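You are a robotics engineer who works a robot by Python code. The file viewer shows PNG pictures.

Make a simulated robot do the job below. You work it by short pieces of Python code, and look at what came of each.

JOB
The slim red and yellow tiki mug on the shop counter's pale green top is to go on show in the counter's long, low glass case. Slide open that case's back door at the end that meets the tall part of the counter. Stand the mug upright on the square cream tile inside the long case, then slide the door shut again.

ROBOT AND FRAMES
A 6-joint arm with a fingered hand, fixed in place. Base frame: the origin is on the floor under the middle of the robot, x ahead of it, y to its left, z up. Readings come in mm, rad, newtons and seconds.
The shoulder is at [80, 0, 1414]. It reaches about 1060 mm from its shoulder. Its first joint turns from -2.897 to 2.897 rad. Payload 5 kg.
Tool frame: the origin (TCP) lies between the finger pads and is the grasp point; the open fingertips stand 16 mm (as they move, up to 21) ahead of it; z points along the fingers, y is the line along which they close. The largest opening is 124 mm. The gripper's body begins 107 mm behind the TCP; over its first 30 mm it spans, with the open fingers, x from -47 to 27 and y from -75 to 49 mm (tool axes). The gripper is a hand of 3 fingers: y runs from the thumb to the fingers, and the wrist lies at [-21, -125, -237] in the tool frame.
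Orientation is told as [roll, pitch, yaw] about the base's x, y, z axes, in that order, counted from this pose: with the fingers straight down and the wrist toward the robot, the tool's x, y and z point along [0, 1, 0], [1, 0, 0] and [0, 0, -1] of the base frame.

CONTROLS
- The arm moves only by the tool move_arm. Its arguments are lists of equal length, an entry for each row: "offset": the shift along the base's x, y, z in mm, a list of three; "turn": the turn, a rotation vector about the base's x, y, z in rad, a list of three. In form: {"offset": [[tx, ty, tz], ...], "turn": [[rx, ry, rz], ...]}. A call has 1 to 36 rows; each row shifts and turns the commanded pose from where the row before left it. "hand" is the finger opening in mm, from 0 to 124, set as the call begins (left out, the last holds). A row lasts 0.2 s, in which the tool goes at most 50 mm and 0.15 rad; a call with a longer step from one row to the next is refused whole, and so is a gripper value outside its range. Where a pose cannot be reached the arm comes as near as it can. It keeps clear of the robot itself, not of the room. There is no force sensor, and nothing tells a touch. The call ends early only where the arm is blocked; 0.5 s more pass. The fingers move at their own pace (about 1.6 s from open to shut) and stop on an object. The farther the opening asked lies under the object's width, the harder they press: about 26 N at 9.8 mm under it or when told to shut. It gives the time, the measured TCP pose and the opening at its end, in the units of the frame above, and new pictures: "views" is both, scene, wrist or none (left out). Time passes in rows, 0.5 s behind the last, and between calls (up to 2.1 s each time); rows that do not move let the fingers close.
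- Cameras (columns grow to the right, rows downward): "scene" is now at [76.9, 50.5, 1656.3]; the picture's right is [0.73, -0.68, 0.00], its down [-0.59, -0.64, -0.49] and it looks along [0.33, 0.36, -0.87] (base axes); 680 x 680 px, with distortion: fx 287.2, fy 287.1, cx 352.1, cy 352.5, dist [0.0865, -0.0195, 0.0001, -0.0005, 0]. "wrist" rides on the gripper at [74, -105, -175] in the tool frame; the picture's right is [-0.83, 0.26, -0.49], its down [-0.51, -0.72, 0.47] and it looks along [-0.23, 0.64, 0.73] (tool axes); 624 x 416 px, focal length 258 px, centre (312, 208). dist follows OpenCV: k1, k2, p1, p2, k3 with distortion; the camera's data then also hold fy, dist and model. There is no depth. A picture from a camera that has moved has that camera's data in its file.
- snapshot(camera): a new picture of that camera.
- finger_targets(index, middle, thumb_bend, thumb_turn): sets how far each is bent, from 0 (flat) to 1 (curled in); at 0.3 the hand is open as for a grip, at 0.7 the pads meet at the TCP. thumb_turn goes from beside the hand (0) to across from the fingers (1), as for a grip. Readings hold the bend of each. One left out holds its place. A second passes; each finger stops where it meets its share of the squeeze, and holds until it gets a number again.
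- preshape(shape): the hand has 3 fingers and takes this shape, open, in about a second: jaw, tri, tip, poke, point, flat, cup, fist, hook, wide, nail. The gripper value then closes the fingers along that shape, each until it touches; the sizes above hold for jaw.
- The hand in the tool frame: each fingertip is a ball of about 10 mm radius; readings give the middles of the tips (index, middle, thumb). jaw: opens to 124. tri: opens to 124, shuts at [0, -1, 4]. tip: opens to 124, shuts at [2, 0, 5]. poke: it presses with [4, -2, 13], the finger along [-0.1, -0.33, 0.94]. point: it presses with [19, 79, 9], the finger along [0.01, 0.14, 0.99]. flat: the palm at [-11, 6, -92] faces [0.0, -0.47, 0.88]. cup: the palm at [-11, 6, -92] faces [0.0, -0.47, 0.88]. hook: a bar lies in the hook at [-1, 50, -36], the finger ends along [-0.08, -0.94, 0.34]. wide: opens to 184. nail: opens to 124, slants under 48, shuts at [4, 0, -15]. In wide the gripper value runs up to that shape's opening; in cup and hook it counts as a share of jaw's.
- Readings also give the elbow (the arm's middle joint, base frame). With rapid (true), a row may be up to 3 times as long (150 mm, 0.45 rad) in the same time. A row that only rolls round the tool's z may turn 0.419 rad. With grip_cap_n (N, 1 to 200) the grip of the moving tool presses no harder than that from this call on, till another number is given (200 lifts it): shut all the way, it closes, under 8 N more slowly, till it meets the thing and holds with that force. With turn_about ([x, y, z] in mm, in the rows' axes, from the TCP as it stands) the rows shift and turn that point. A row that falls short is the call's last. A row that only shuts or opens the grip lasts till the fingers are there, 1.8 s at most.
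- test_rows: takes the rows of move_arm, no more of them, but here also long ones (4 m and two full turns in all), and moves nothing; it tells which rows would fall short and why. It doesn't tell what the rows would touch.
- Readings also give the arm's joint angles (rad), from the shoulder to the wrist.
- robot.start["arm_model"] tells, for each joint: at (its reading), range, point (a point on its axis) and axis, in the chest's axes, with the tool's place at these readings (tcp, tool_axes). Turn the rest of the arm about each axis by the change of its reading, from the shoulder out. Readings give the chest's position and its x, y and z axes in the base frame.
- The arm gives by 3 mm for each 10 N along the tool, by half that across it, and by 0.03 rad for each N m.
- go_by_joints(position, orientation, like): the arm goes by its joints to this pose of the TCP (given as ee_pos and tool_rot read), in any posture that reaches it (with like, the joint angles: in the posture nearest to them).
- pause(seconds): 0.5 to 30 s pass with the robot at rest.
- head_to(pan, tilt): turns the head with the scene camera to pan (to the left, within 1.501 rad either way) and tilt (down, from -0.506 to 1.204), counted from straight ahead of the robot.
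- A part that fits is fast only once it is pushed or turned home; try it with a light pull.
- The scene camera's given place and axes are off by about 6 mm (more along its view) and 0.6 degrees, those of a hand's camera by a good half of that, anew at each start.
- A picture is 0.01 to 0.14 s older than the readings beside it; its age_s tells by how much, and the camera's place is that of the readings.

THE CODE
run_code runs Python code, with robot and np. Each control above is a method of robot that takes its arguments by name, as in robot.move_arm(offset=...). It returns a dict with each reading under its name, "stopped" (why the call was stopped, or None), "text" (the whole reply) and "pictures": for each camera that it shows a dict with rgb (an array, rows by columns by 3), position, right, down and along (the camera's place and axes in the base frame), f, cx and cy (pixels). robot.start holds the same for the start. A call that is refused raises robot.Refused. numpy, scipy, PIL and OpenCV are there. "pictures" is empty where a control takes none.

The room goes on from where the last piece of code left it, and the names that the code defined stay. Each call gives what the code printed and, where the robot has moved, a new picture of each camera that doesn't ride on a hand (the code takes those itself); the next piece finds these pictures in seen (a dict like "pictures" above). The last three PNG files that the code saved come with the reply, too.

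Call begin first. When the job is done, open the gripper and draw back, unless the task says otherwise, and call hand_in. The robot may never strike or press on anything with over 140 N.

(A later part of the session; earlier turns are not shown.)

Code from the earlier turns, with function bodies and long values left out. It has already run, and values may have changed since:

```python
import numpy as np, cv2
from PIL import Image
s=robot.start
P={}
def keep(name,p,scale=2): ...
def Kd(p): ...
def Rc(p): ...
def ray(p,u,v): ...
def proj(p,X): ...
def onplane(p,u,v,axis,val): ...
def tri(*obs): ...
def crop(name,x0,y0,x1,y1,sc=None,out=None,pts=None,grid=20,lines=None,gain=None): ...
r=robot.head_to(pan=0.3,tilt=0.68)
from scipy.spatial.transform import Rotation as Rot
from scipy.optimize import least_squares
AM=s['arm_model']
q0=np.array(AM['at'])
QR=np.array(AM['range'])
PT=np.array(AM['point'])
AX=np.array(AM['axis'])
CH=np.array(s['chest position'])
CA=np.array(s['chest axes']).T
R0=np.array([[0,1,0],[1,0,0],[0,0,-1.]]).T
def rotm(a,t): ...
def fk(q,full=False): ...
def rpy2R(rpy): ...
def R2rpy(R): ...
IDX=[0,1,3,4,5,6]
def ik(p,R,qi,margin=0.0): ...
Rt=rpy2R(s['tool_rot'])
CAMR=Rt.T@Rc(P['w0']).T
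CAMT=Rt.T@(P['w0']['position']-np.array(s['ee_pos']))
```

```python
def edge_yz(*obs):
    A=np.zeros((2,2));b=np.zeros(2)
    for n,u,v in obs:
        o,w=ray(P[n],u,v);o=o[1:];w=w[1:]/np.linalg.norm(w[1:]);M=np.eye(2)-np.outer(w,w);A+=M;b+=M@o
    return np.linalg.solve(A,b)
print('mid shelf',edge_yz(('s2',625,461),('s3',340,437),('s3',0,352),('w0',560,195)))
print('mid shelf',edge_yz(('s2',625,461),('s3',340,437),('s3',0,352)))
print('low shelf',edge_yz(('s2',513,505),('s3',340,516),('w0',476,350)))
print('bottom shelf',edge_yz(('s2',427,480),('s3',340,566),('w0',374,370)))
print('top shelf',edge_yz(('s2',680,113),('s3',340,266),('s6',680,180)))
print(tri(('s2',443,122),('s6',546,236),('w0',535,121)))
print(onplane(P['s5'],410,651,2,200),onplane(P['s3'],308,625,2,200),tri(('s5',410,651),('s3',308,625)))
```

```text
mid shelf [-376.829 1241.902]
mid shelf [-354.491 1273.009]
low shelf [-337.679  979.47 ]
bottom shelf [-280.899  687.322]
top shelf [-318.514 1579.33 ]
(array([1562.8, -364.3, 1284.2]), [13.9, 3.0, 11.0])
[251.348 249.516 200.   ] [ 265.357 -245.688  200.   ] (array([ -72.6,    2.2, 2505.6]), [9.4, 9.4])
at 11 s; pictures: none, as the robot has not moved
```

```python
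BOX={'tall':([525,335,0],[1450,850,1055]),'case':([-800,335,0],[530,850,955]),'shelves':([-1500,-900,0],[1600,-260,2200]),
     'base':([-400,-260,0],[270,260,320]),'mug':([600,440,1050],[680,520,1240]),'column':([-350,-130,0],[-30,130,1400])}
HANDS=[([0,-72,2],14),([0,-70,-30],18),([0,-60,-70],24),([8,71,4],14),([-16,72,5],14),([8,75,-25],16),([-16,75,-25],16),([-4,55,-60],30),([-5,10,-90],42),([-10,-25,-120],48),([-15,-60,-155],48),([-20,-90,-195],48),([74,-105,-175],26),([35,-100,-175],20)]
def spheres(q,hand=None):
    p,R,pts,ax=fk(q,True); S=[]
    for t in np.linspace(0.3,1,6): S.append((*(pts[1]+(pts[3]-pts[1])*t),65))
    for t in np.linspace(0,1,4): S.append((*(pts[3]+(pts[4]-pts[3])*t),55))
    for t in np.linspace(0.2,1,6): S.append((*(pts[4]+(pts[5]-pts[4])*t),47))
    for c,rr in (hand or HANDS): S.append((*(p+R@np.array(c,float)),rr))
    return np.array(S)
def clear(q,boxes=None,hand=None,detail=False):
    S=spheres(q,hand);out={}
    for n,(lo,hi) in (boxes or BOX).items():
        d=np.maximum(np.array(lo)-S[:,:3],S[:,:3]-np.array(hi))
        dist=np.linalg.norm(np.maximum(d,0),axis=1)+np.minimum(d.max(1),0)-S[:,3]
        out[n]=(round(float(dist.min()),1),int(dist.argmin()))
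    return out if detail else min(v[0] for v in out.values())
def campose(q):
    p,R=fk(q); C=R@CAMR
    return dict(position=p+R@CAMT,right=C[:,0],down=C[:,1],along=C[:,2],f=258.1,cx=312.,cy=208.)
def lookpose(cpos,target,uv,qi,minc=50,w=0.0):
    def f(x):
        q=np.zeros(7);q[IDX]=x;c=campose(q)
        d=Rc(c)@(np.array(target)-c['position']);d/=np.linalg.norm(d)
        e=np.array([(uv[0]-312)/258,(uv[1]-208)/258,1]);e/=np.linalg.norm(e)
        cl=[max(0,minc-v[0])*5 for v in clear(q,detail=True).values()]
        return np.r_[c['position']-cpos,600*(d-e),cl,10*(x-np.array(qi)[IDX])]
    r=least_squares(f,np.clip(np.array(qi)[IDX],QR[IDX,0]+.11,QR[IDX,1]-.11),bounds=(QR[IDX,0]+.1,QR[IDX,1]-.1),diff_step=1e-2,max_nfev=80)
    q=np.zeros(7);q[IDX]=r.x;c=campose(q)
    return q,c['position'],proj(c,target)[0],clear(q),fk(q)[0],round(r.cost)
print(clear(q0,detail=True))
TAB=np.array([495,380,630.])
for cp in [(400,130,900),(350,100,750),(520,120,800),(250,180,800)]:
    for qi in [[-.3,.3,0,.8,0,-1.2,0],[-.3,.3,0,.8,-1,-1.2,1],[-.3,.3,0,.8,1,-1.2,-1],[0,.3,0,.8,-1,-1.2,0]]:
        print(cp,*lookpose(np.array(cp,float),TAB,(230,208),qi))
```

```text
{'tall': (177.0, 19), 'case': (226.3, 5), 'shelves': (233.3, 0), 'base': (782.8, 5), 'mug': (182.1, 28), 'column': (136.0, 0)}
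(400, 130, 900) [-0.083 -0.059  0.     1.509  0.784 -1.099 -0.666] [404.808 132.306 899.856] [229.849 207.995] 49.1 [494.329 209.339 716.706] 112
(400, 130, 900) [-0.085 -0.054  0.     1.514  0.787 -1.106 -0.716] [403.892 131.05  900.208] [230.115 207.812] 49.7 [497.154 209.572 719.575] 351
(400, 130, 900) [-0.007  0.26   0.     0.999  1.01  -1.306 -1.217] [479.47   79.966 864.466] [237.777 208.554] 48.2 [543.408 209.085 700.967] 5230
(400, 130, 900) [-0.09  -0.053  0.     1.523  0.789 -1.107 -0.767] [402.047 130.692 900.252] [230.053 207.818] 49.9 [499.933 210.516 722.663] 225
(350, 100, 750) [-0.096 -0.053  0.     0.738  1.796 -0.847 -0.57 ] [351.536  99.053 750.875] [229.848 207.737] 49.9 [400.724 256.887 608.887] 195
(350, 100, 750) [-0.135 -0.058  0.     0.741  1.809 -0.83  -0.438] [356.928 101.601 748.266] [229.697 207.75 ] 49.2 [396.543 265.829 610.602] 548
(350, 100, 750) [-0.006  0.175  0.     1.094  1.081 -1.303 -1.805] [443.087  53.915 813.34 ] [258.795 189.648] 45.1 [537.706 208.103 691.829] 10823
(350, 100, 750) [-0.087 -0.053  0.     0.745  1.78  -0.85  -0.58 ] [351.885  98.554 752.031] [229.705 207.634] 49.9 [401.835 255.156 608.949] 422
(520, 120, 800) [-0.046  0.167  0.     0.823  0.988 -1.232  0.316] [520.587 117.545 802.402] [229.255 208.014] 49.8 [445.265 253.21  649.388] 66
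(520, 120, 800) [-0.066  0.072  0.     1.005  0.952 -1.283  0.685] [520.211 116.04  804.215] [228.897 208.268] 49.8 [432.945 260.492 666.338] 223
(520, 120, 800) [-0.016  0.38   0.     0.442  1.08  -1.148 -0.347] [519.281 112.265 804.925] [228.845 207.543] 49.8 [475.979 238.674 632.77 ] 79
(520, 120, 800) [-0.033  0.241  0.     0.69   1.018 -1.197  0.052] [519.958 117.06  803.268] [229.198 207.92 ] 49.8 [456.794 247.487 640.509] 216
(250, 180, 800) [-0.138 -0.095  0.     1.082  1.468 -0.664 -1.033] [350.211 150.163 782.007] [227.94  200.597] 44.6 [462.565 245.949 621.716] 6349
(250, 180, 800) [-0.474 -0.105  0.     1.158  0.263 -0.197  0.427] [366.03  246.175 777.424] [189.283 198.306] 41.1 [482.944 270.68  595.154] 14541
(250, 180, 800) [-0.009  0.167  0.     1.072  1.054 -1.249 -1.439] [437.562  75.35  829.898] [253.897 192.624] 45.9 [522.716 209.737 680.965] 25770
(250, 180, 800) [-0.151 -0.095  0.     1.19   1.199 -0.672 -0.856] [365.776 158.072 800.523] [222.205 197.329] 44.6 [475.228 241.21  631.408] 8097
at 11 s; pictures: none, as the robot has not moved
```

```python
cur=r
LOG=[]
def upd(r):
    global cur
    cur=r; LOG.append({k:v for k,v in r.items() if k not in('pictures','text')})
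    if r['stopped']: print('STOPPED',r['stopped'])
    return r
def state():
    print('t',cur['t'],'pos',cur['ee_pos'],'rot',cur['tool_rot'],'gap',cur['finger_gap'],'q',cur['joint angles'],'bend',cur['bend'])
def curpose(): return np.array(cur['ee_pos'],float),rpy2R(cur['tool_rot'])
def curq(): return np.array(cur['joint angles'],float)
def rows_from(poses):
    off=[];tr=[]
    for (p0,Ra),(p1,Rb) in zip(poses[:-1],poses[1:]):
        off.append((p1-p0).tolist()); tr.append(Rot.from_matrix(Rb@Ra.T).as_rotvec().tolist())
    return off,tr
def run_rows(off,tr,**kw):
    for i in range(0,len(off),36):
        k=dict(kw)
        if i+36<len(off): k.pop('views',None)
        r=upd(robot.move_arm(offset=off[i:i+36],turn=tr[i:i+36],**k))
        if r['stopped']: break
    return r
def qpath(qs,step=30,astep=0.09):
    path=[np.array(qs[0],float)]
    for a,b in zip(qs[:-1],qs[1:]):
        a=np.array(a,float);b=np.array(b,float)
        F=[fk(a+(b-a)*t) for t in np.linspace(0,1,21)]
        L=max(np.linalg.norm(F[i+1][0]-F[i][0]) for i in range(20))*20
        A=max(Rot.from_matrix(F[i+1][1]@F[i][1].T).magnitude() for i in range(20))*20
        n=int(np.ceil(max(L/step,A/astep,np.abs(b-a).max()/0.1,1)))
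        path+=[a+(b-a)*t for t in np.linspace(0,1,n+1)[1:]]
    return path
def go_q(*qs,minc=25,dry=False,boxes=None,hand_model=None,step=30,**kw):
    path=qpath([curq(),*qs],step=step)
    cl=[clear(q,boxes,hand_model) for q in path]
    print('rows',len(path)-1,'min clearance',min(cl),'at',int(np.argmin(cl)),clear(path[int(np.argmin(cl))],boxes,hand_model,True))
    if dry: return
    assert min(cl)>=minc
    poses=[curpose()]+[fk(q) for q in path[1:]]
    off,tr=rows_from(poses)
    r=run_rows(off,tr,**kw); state(); return r
def snap(name,cam='wrist',scale=2):
    r=robot.snapshot(camera=cam); p=r['pictures'][cam]; p['ee']=curpose(); p['q']=curq(); p['tips']=cur['fingertips']; p['head']=cur['head pan, tilt']
    P[name]=p
    im=Image.fromarray(p['rgb']); im.resize((int(im.width*scale),int(im.height*scale)),Image.LANCZOS).save(name+'.png'); return p
qA=np.array([-0.1,0.6,0,1.85,0.2,-1.7,0.0])
qB=np.array([-0.083,-0.03,0,1.509,0.784,-1.099,-0.666])
go_q(qA,qB,dry=True)
go_q(qA); snap('w1')
go_q(qB); snap('w2')
```

```text
rows 23 min clearance 52.7 at 23 {'tall': (60.6, 19), 'case': (68.7, 19), 'shelves': (195.4, 0), 'base': (428.0, 16), 'mug': (314.9, 23), 'column': (52.7, 0)}
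rows 6 min clearance 124.3 at 6 {'tall': (177.5, 19), 'case': (273.5, 5), 'shelves': (202.7, 0), 'base': (712.6, 5), 'mug': (263.1, 28), 'column': (124.3, 0)}
t 12.6 pos [743.3, 138.4, 1136.2] rot [0.128, -0.112, 0.241] gap 123.6 q [-0.099, 0.602, 0.0, 1.852, 0.201, -1.705, 0.0] bend [0.3, 0.3, 0.3, 0.97]
rows 17 min clearance 52.7 at 17 {'tall': (60.6, 19), 'case': (68.7, 19), 'shelves': (195.4, 0), 'base': (428.0, 16), 'mug': (314.9, 23), 'column': (52.7, 0)}
t 16.3 pos [515.8, 212.0, 728.2] rot [0.416, -0.093, 0.634] gap 123.6 q [-0.086, -0.03, 0.0, 1.508, 0.78, -1.089, -0.661] bend [0.3, 0.3, 0.3, 0.97]
at 16 s; pictures: scene, w1.png, w2.png
```

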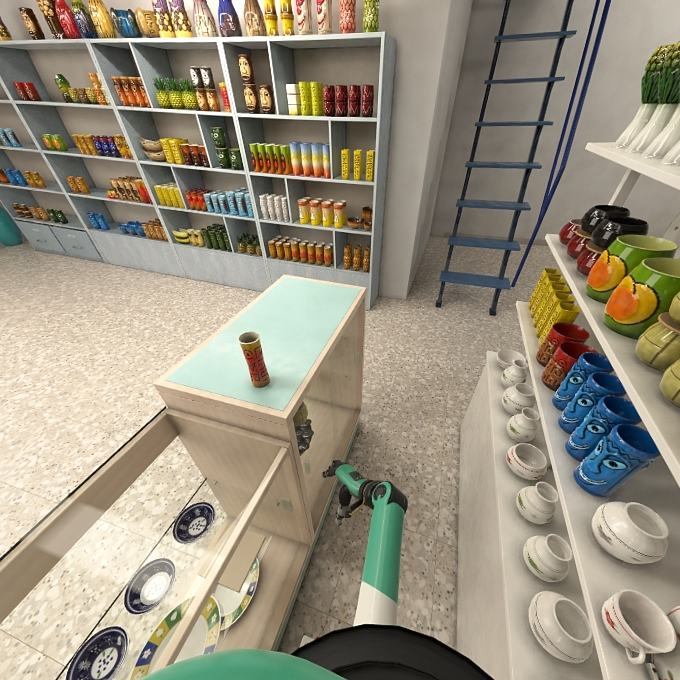

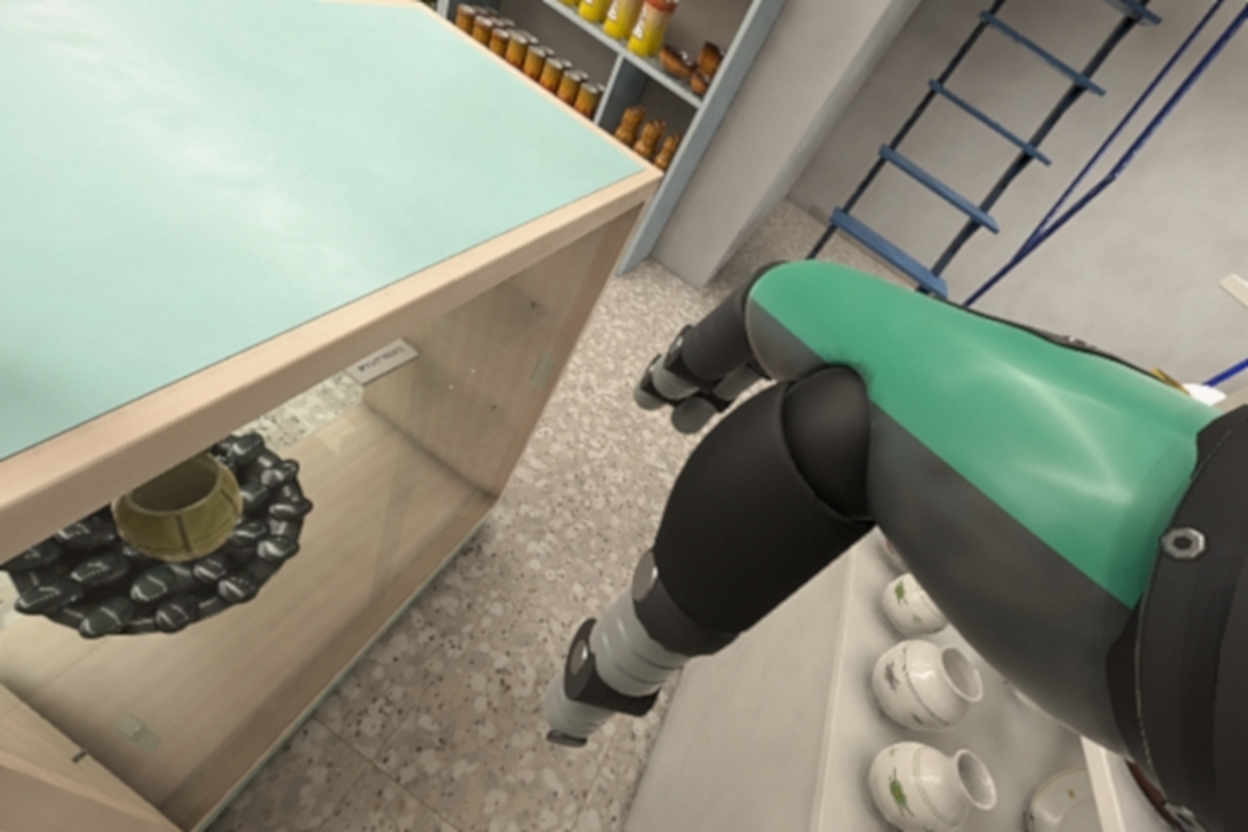

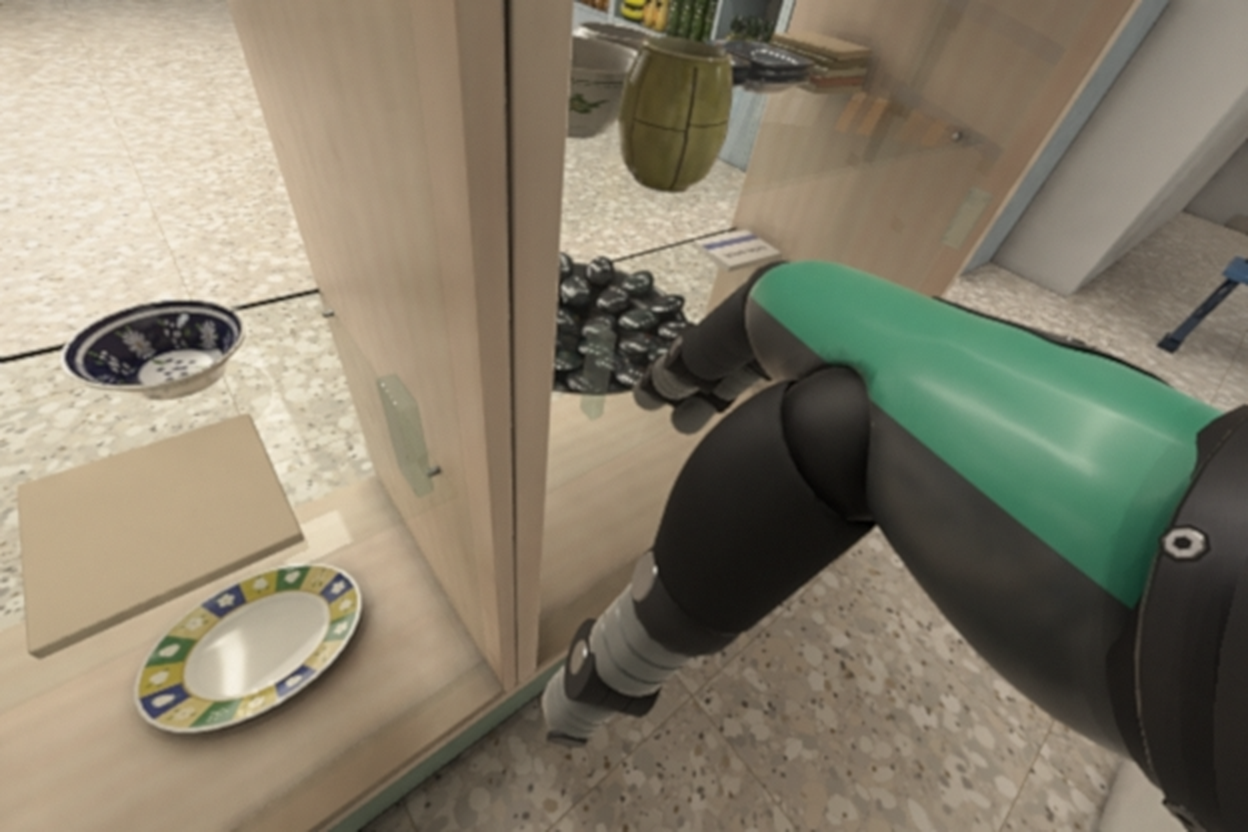

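```python
print('tab',tri(('s4',405,535),('s5',492.5,558),('s6',287,504),('w2',203,217)))
print('tile near R',tri(('s4',373,549),('s5',450.5,549),('s6',265,536),('w2',150,267)))
print('tile near L',tri(('s4',336,577),('s5',407,551.5),('s6',238.5,591),('w2',15,325)))
TAB=np.array([470,350,690.])
L=[]
for cp,uv,qi in [((500,110,800),(230,200),[-0.046,0.167,0,0.823,0.988,-1.232,0.316]),((340,100,740),(250,170),[-0.096,-0.053,0,0.738,1.796,-0.847,-0.57]),((200,130,760),(290,130),[-0.096,-0.053,0,0.738,1.796,-0.847,-0.57])]:
    o=lookpose(np.array(cp,float),TAB,uv,qi); print(*o); L.append(o[0])
go_q(*L,dry=True)
```

```text
tab (array([478.6, 372.3, 653.6]), [1.7, 6.1, 5.2, 1.3])
tile near R (array([403.4, 437.1, 524.9]), [2.2, 6.2, 10.2, 2.4])
tile near L (array([252.4, 435.3, 532.8]), [3.5, 6.0, 9.7, 3.3])
[-0.008  0.121  0.     0.863  1.091 -1.29   0.104] [489.661 101.19  813.82 ] [225.744 208.023] 44.1 [424.989 249.84  668.175] 823
[-0.003 -0.04   0.     0.775  1.694 -1.043 -0.963] [324.359  92.195 765.085] [247.998 169.954] 48.3 [389.652 251.468 631.443] 523
[-0.001 -0.07   0.     0.577  1.933 -1.157 -1.522] [219.249  93.182 719.889] [292.094 129.688] 47.7 [318.261 250.46  606.081] 1826
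rows 33 min clearance 31.7 at 21 {'tall': (60.7, 19), 'case': (31.7, 19), 'shelves': (194.9, 0), 'base': (336.6, 20), 'mug': (439.4, 28), 'column': (62.4, 0)}
at 16 s; pictures: none, as the robot has not moved
```

```python
for i,q in enumerate(L):
    go_q(q); snap('w%d'%(3+i))
```

```text
rows 16 min clearance 44.1 at 16 {'tall': (63.9, 19), 'case': (44.1, 19), 'shelves': (195.0, 0), 'base': (328.4, 20), 'mug': (399.5, 28), 'column': (71.4, 0)}
t 19.9 pos [424.3, 247.9, 668.9] rot [1.413, 0.791, 0.423] gap 123.6 q [0.0, 0.115, 0.0, 0.871, 1.094, -1.299, 0.103] bend [0.3, 0.3, 0.3, 0.97]
rows 11 min clearance 32.7 at 5 {'tall': (61.8, 19), 'case': (32.7, 19), 'shelves': (194.8, 0), 'base': (337.2, 20), 'mug': (440.8, 28), 'column': (62.0, 0)}
t 23.0 pos [389.2, 252.7, 632.0] rot [1.222, 0.056, 0.204] gap 123.6 q [-0.01, -0.054, 0.0, 0.801, 1.693, -1.03, -0.951] bend [0.3, 0.3, 0.3, 0.97]
rows 6 min clearance 45.6 at 3 {'tall': (108.1, 20), 'case': (45.6, 19), 'shelves': (194.8, 0), 'base': (278.4, 16), 'mug': (467.3, 21), 'column': (48.7, 0)}
t 24.7 pos [317.4, 250.7, 607.5] rot [1.147, -0.214, 0.225] gap 123.6 q [-0.005, -0.079, 0.0, 0.595, 1.934, -1.152, -1.513] bend [0.3, 0.3, 0.3, 0.97]
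at 25 s; pictures: scene, w3.png, w4.png, w5.png
```

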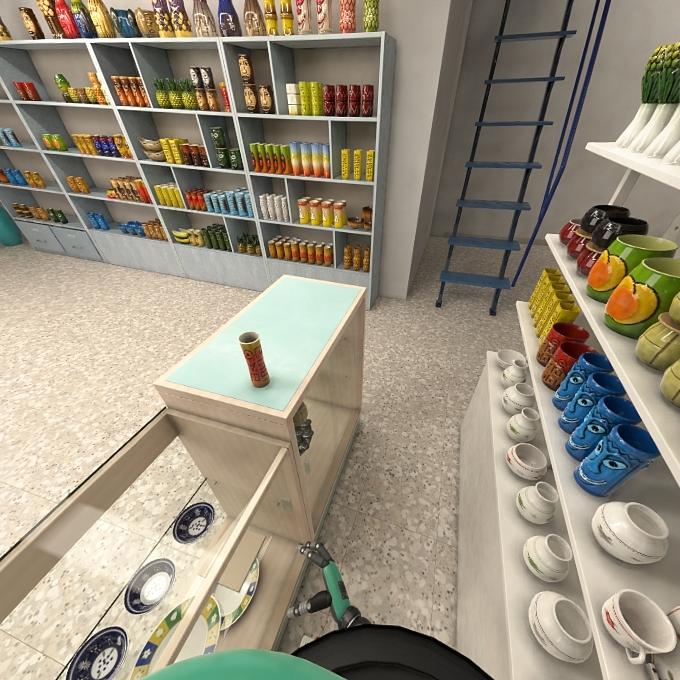

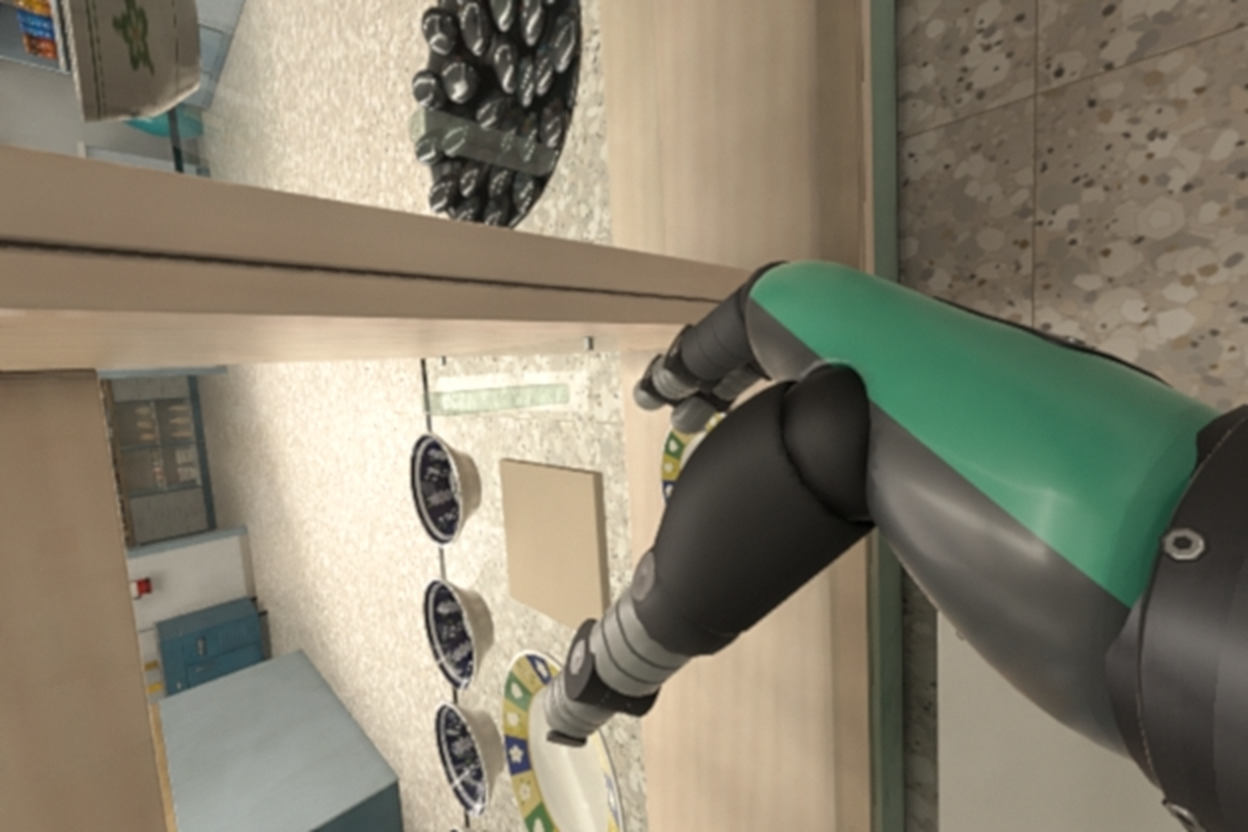

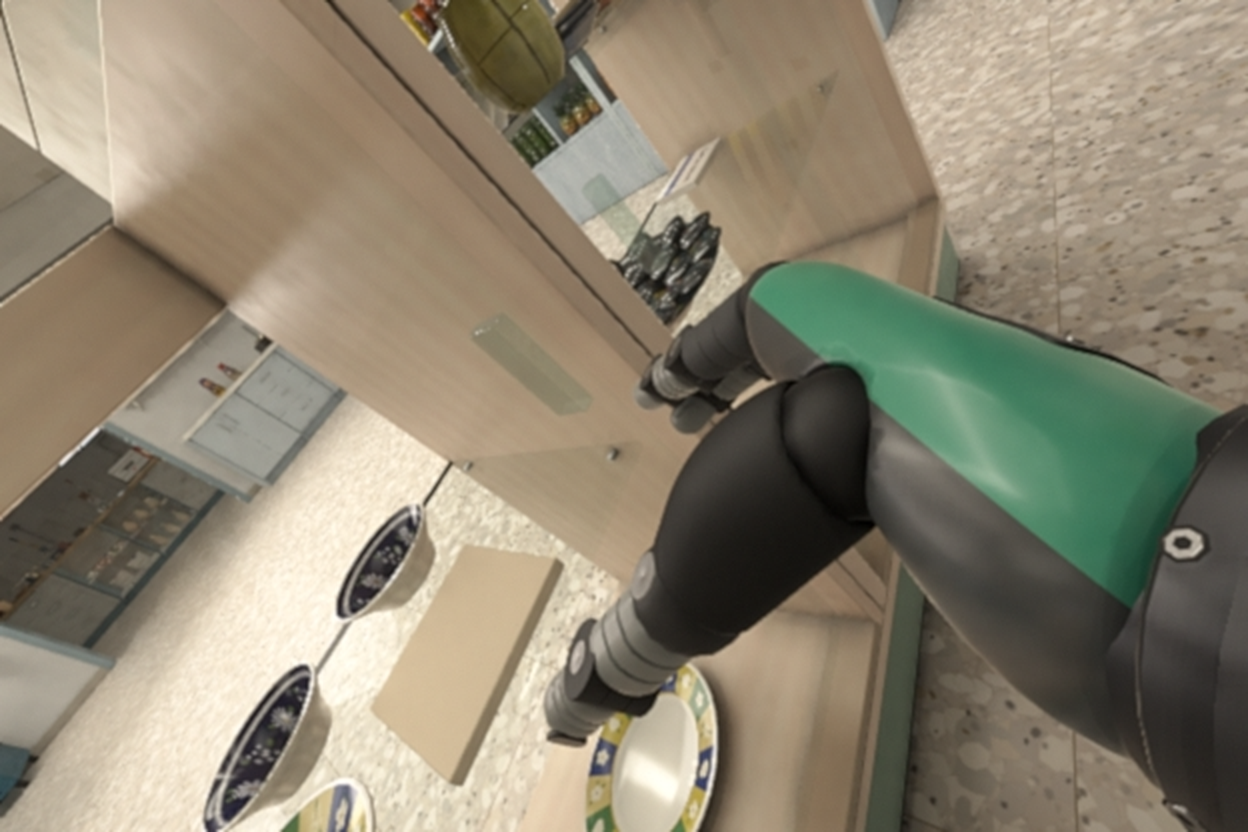

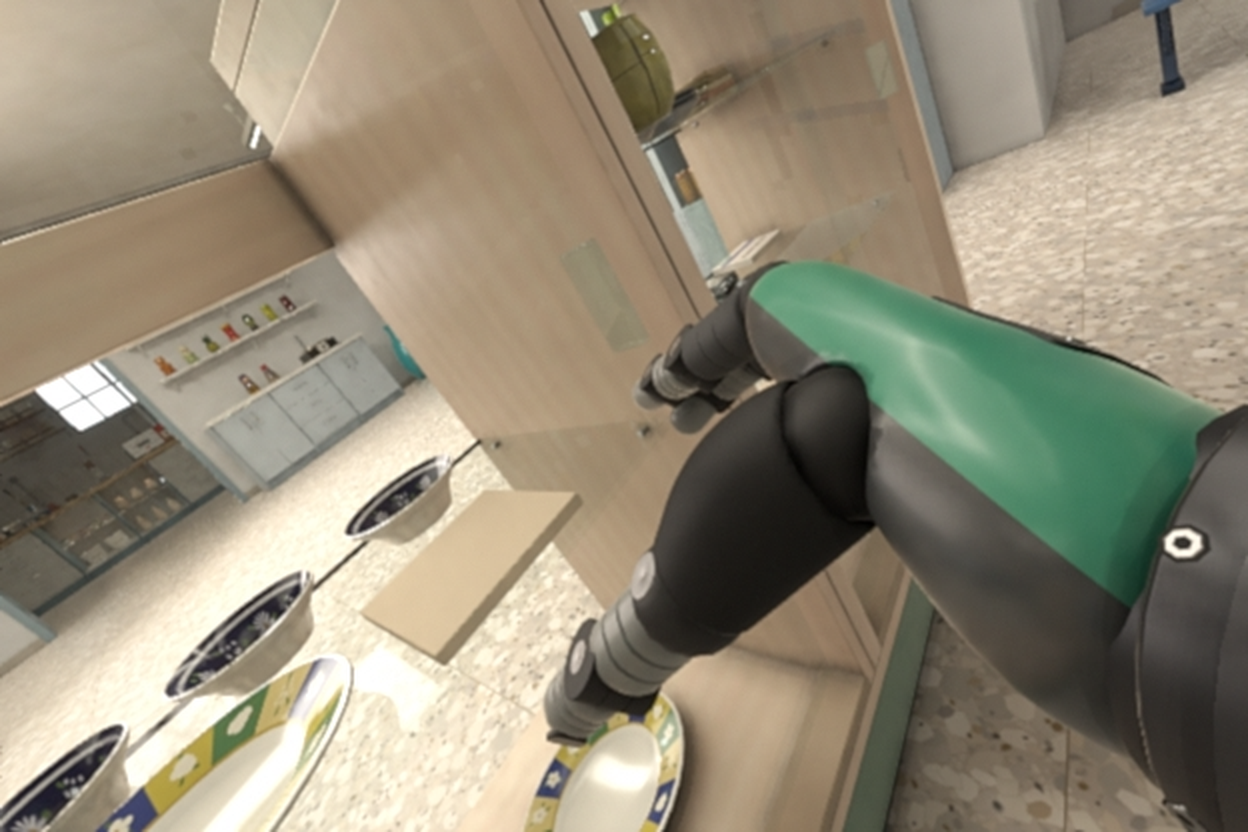

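```python
crop('w3',200,150,320,230,sc=10,grid=10,gain=1)
crop('w4',220,140,330,250,sc=10,grid=10,gain=1)
crop('w5',250,105,350,235,sc=9,grid=10,gain=1)
```

```text
at 25 s; pictures: w3_c.png, w4_c.png, w5_c.png
```

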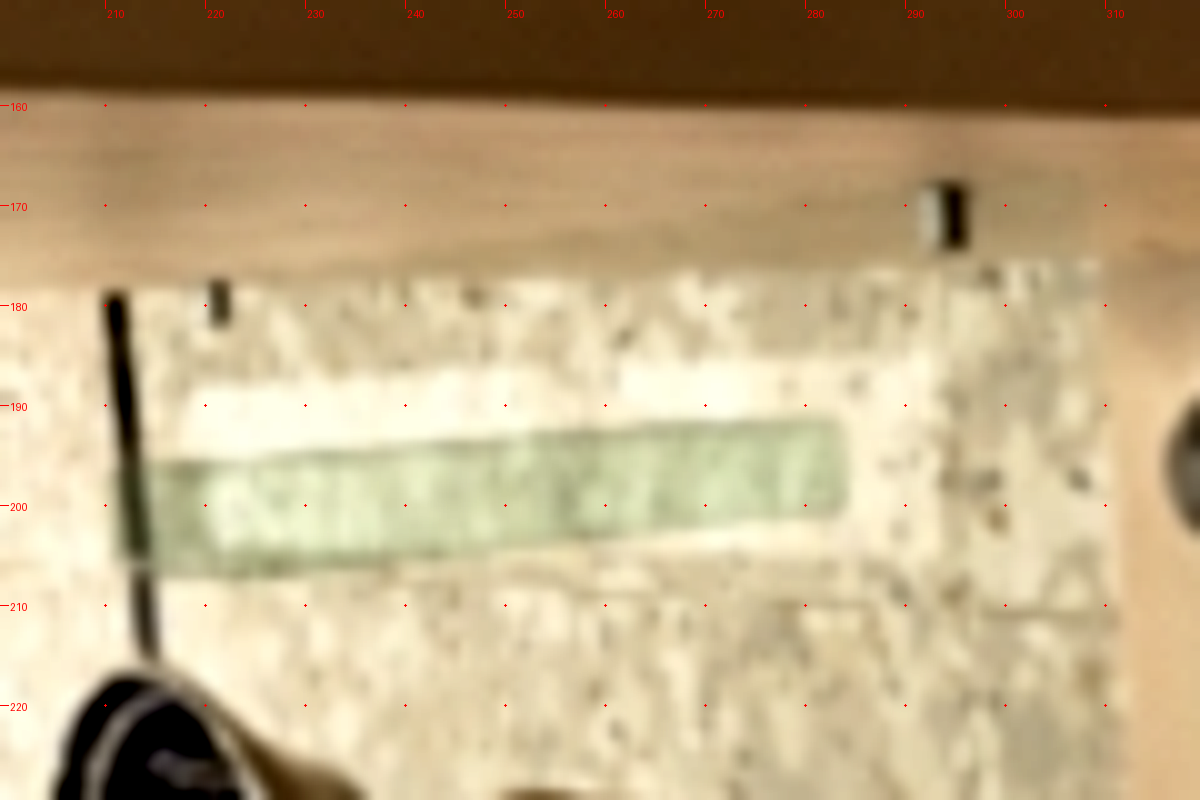

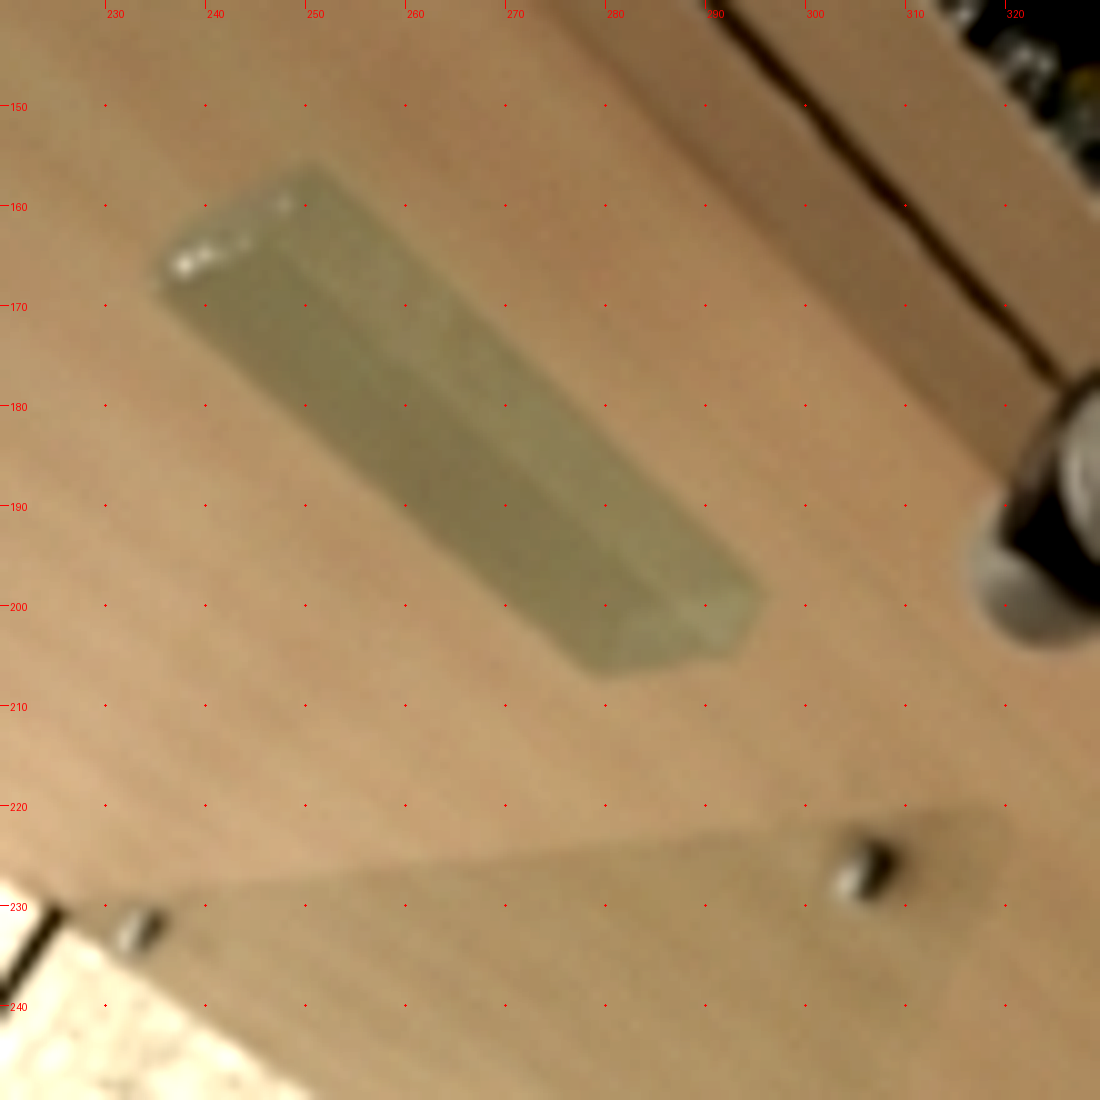

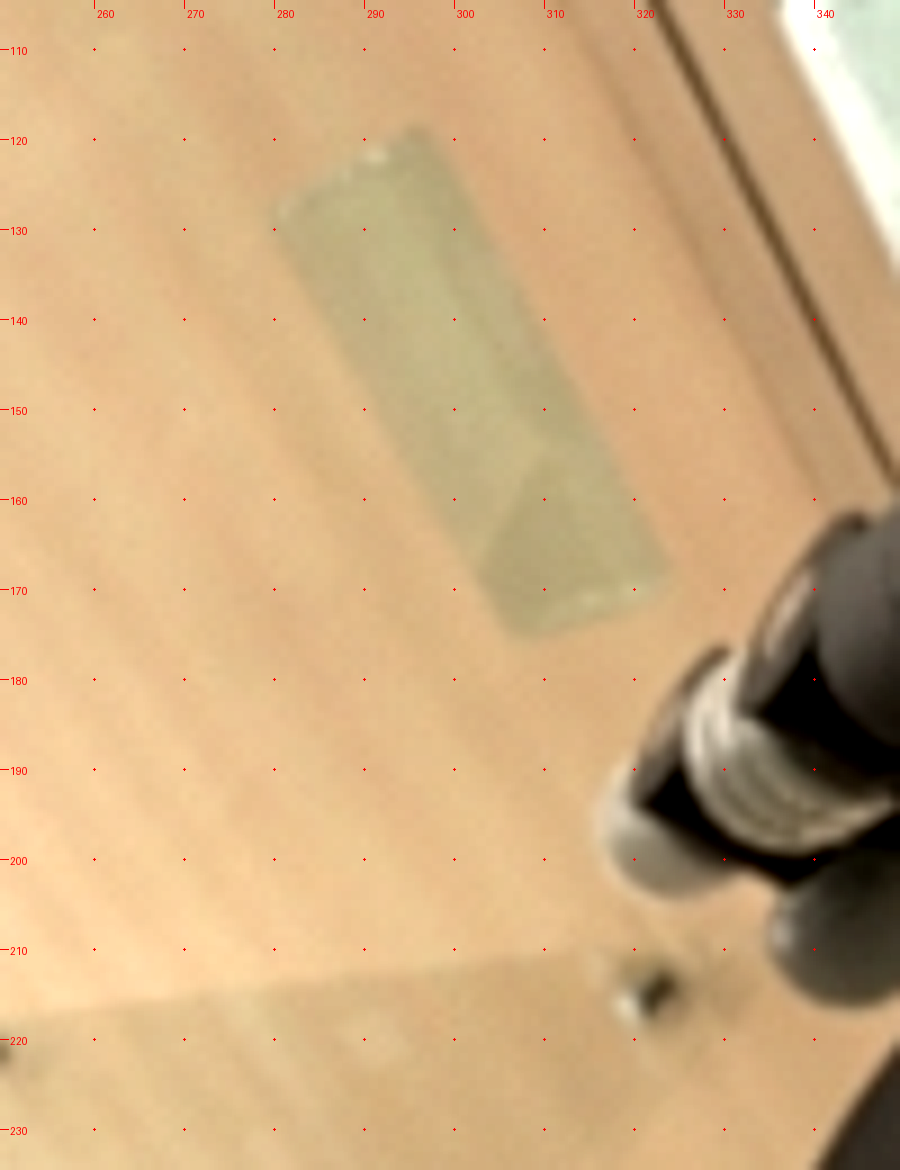

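```python
crop('w2',150,140,280,270,sc=9,grid=10,gain=1)
r=upd(robot.head_to(pan=1.45,tilt=0.68)); snap('s7','scene',2)
```

```text
at 26 s; pictures: scene, w2_c.png, s7.png
```

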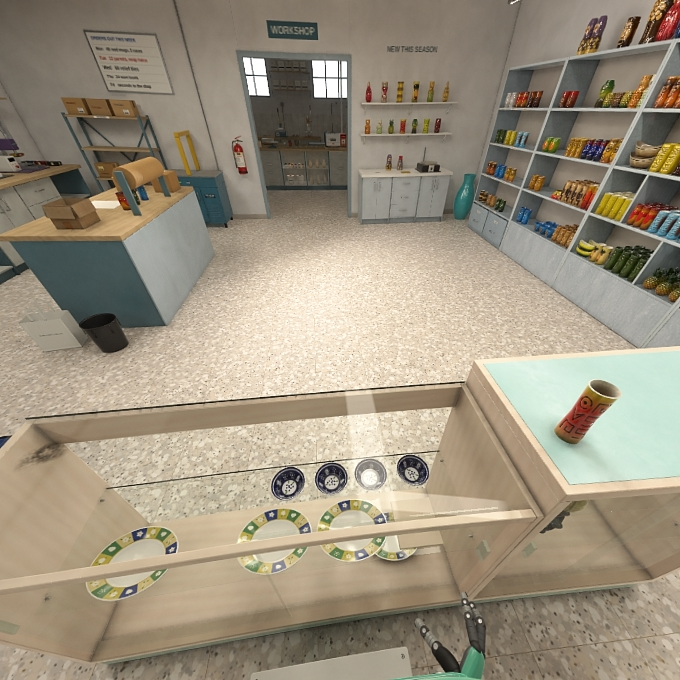

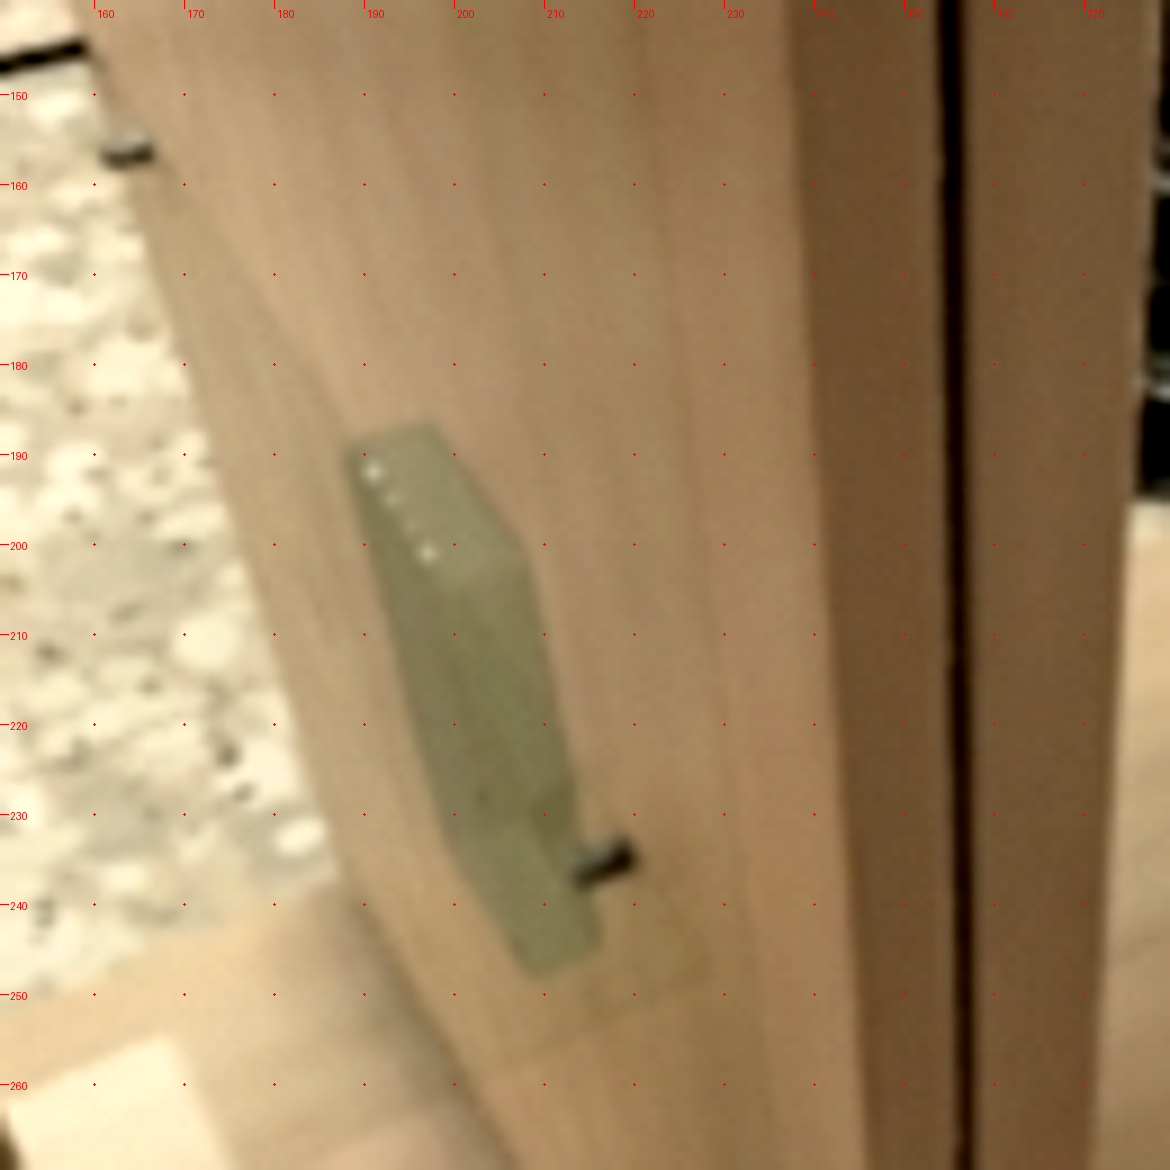

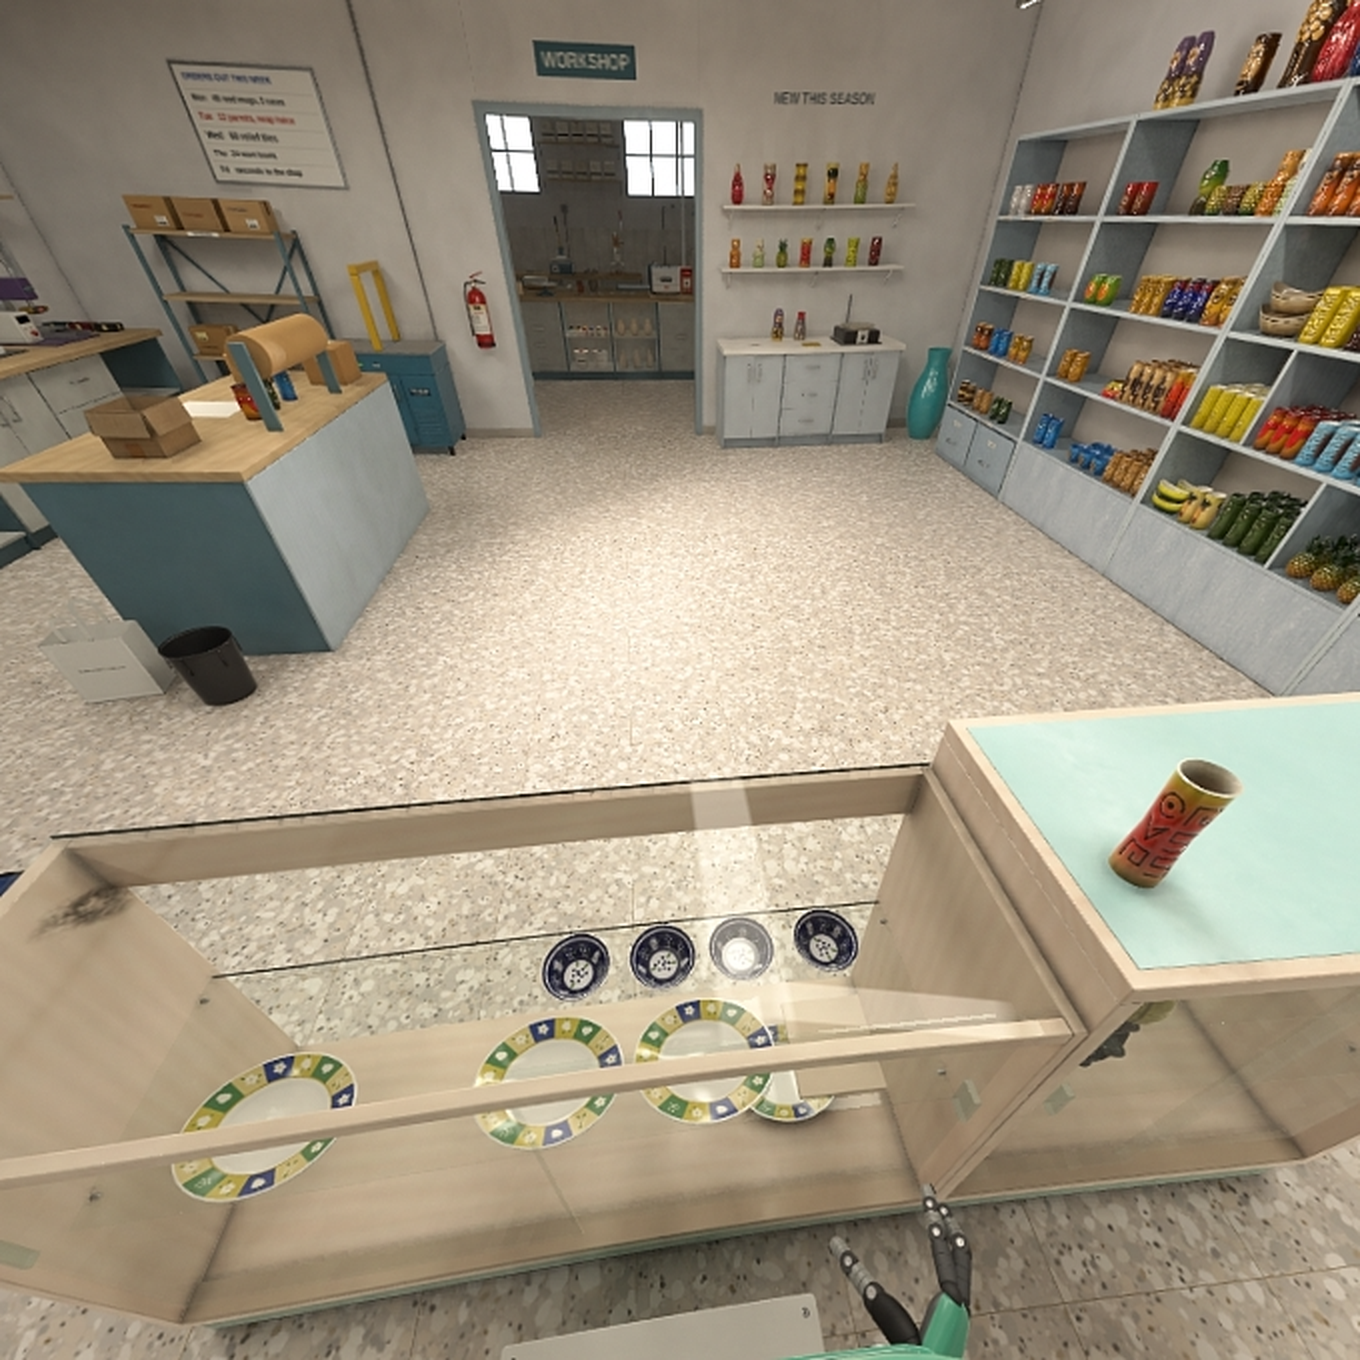

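```python
OBS={
'LFT':[('w2',188,188.5),('w4',234.5,167.5),('w5',279.5,128),('w3',211.5,207)],
'RNT':[('w2',208.3,200.5),('w4',251,155.5),('w5',296,118),('w3',220,195.3)],
'RNB':[('w2',216.5,245),('w4',296.3,198.8),('w5',324.5,168),('w3',283.5,191)],
'LNB':[('w2',208,248.5),('w4',292.5,205),('w5',321.5,171.5),('w3',284.5,201)],
'LFB':[('w2',199.5,235),('w4',279,207.5),('w5',306.5,176)],
'RFT':[('w2',197.5,186),('w3',211,196)],
'tFL':[('w2',9.2,241.7),('w3',255,297),('w4',185.3,353.7),('w5',180.2,305.3)],
'tFR':[('w2',123.7,206.7),('w3',249.7,229.2),('w4',231.7,272.2),('w5',240.7,244.7)],
'tNR':[('w2',150.2,266.7),('w3',297.7,235.7),('w4',276.7,278.2),('w5',286.7,245.2),('s4',373,549),('s5',450.5,549),('s6',265,536)],
'tNL':[('w2',14.2,324.7),('w4',224.7,389.7),('w5',217.7,327.7),('s4',336,577),('s5',407,551.5),('s6',238.5,591)],
'pinN':[('w2',217,235.8),('w3',293.7,171),('w4',306,226.7),('w5',321.3,215.2),('s4',394,527.5),('s5',480,543),('s6',278,503.7)],
'pinF':[('w2',163.7,156.7),('w3',221,179.7),('w4',233.5,232.5),('w5',248,221.5),('s4',354,468.7),('s5',452,465),('s6',215,482)],
'gcorner':[('s0',403,283),('s1',570,411),('s2',213,361.5),('s4',443.5,447),('s5',586.5,496),('s6',283,410),('w0',39,408)],
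}
for k,o in OBS.items(): print(k,*tri(*[x for x in o if x[0][0]=='w'] if k!='gcorner' else o))
# automatic matches
sift=cv2.SIFT_create(nfeatures=4000,contrastThreshold=0.02)
FE={}
def feats(n):
    if n not in FE:
        g=cv2.cvtColor(P[n]['rgb'],cv2.COLOR_RGB2GRAY); m=np.full(g.shape,255,np.uint8)
        if n[0]=='w': cv2.fillPoly(m,[np.array([(310,180),(385,120),(470,140),(624,190),(624,416),(560,416),(430,285),(300,385),(262,375)])],0)
        FE[n]=sift.detectAndCompute(g,m)
    return FE[n]
def rays(p,uv):
    K,d=Kd(p); x=cv2.undistortPointsIter(np.array(uv,float).reshape(-1,1,2),K,d,None,None,(3,50,1e-9))[:,0]
    w=np.c_[x,np.ones(len(x))]; return w/np.linalg.norm(w,axis=1)[:,None]
def match(a,b,th=0.025):
    (ka,da),(kb,db)=feats(a),feats(b)
    M=[m for m,n in cv2.BFMatcher().knnMatch(da,db,k=2) if m.distance<0.7*n.distance]
    if len(M)<5: return None
    ua=np.array([ka[m.queryIdx].pt for m in M]);ub=np.array([kb[m.trainIdx].pt for m in M])
    ca,cb=rays(P[a],ua),rays(P[b],ub); wa=ca@Rc(P[a]);wb=cb@Rc(P[b])
    t=P[b]['position']-P[a]['position']; n=np.cross(t,wa); n/=np.linalg.norm(n,axis=1)[:,None]
    e=(n*wb).sum(1); ok=(np.abs(e)<th)&((wa*wb).sum(1)>0.5)
    return ca[ok],cb[ok]
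import itertools
MM={}
names=[n for n in P]
for a,b in itertools.combinations(names,2):
    m=match(a,b)
    if m is not None and len(m[0])>=8: MM[a,b]=m
print({k:len(v[0]) for k,v in MM.items()})
```

```text
LFT [470.6 373.3 700.1] [4.0, 1.1, 0.9, 3.8]
RNT [481.9 346.9 700.1] [2.3, 1.4, 1.0, 2.1]
RNB [480.7 344.8 622.1] [2.8, 0.8, 1.1, 2.5]
LNB [469.3 343.4 623.1] [3.8, 0.3, 1.6, 3.1]
LFB [470.6 374.5 622. ] [0.5, 0.6, 0.3]
RFT [482.1 384.2 693. ] [2.7, 2.7]
tFL [255.9 569.5 541.9] [3.1, 3.1, 0.6, 1.3]
tFR [401.5 567.  542.9] [2.1, 4.1, 0.3, 2.4]
tNR [402.3 418.9 543.9] [1.9, 5.1, 0.9, 2.4]
tNL [255.  424.9 540.9] [2.0, 1.1, 1.7]
pinN [511.2 439.2 521.4] [2.2, 2.7, 0.1, 0.5]
pinF [510.7 712.7 523.7] [3.0, 3.6, 0.5, 1.2]
gcorner [ 559.4  363.7 1049.8] [4.5, 4.4, 6.8, 4.3, 7.3, 5.2, 3.2]
{('s0', 'w0'): 26, ('s0', 's1'): 104, ('s0', 's2'): 67, ('s0', 's4'): 119, ('s0', 's5'): 71, ('s0', 's6'): 128, ('s0', 'w1'): 14, ('s0', 's7'): 81, ('w0', 's2'): 71, ('w0', 's6'): 99, ('w0', 'w1'): 125, ('w0', 'w2'): 10, ('s1', 's2'): 10, ('s1', 's4'): 144, ('s1', 's5'): 529, ('s1', 's6'): 35, ('s1', 's7'): 515, ('s2', 's3'): 27, ('s2', 's4'): 21, ('s2', 's5'): 14, ('s2', 's6'): 314, ('s2', 'w1'): 43, ('s2', 'w2'): 15, ('s2', 's7'): 12, ('s3', 's4'): 100, ('s3', 's6'): 30, ('s3', 'w2'): 53, ('s3', 'w4'): 25, ('s4', 's5'): 228, ('s4', 's6'): 91, ('s4', 'w2'): 48, ('s4', 'w4'): 44, ('s4', 'w5'): 38, ('s4', 's7'): 234, ('s5', 's6'): 33, ('s5', 'w3'): 30, ('s5', 'w5'): 10, ('s5', 's7'): 1212, ('s6', 'w1'): 66, ('s6', 'w2'): 42, ('s6', 's7'): 34, ('w1', 'w2'): 13, ('w2', 'w3'): 11, ('w2', 'w4'): 29, ('w2', 'w5'): 25, ('w3', 'w4'): 8, ('w3', 's7'): 20, ('w4', 'w5'): 146, ('w4', 's7'): 22}
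at 26 s; pictures: none, as the robot has not moved
```

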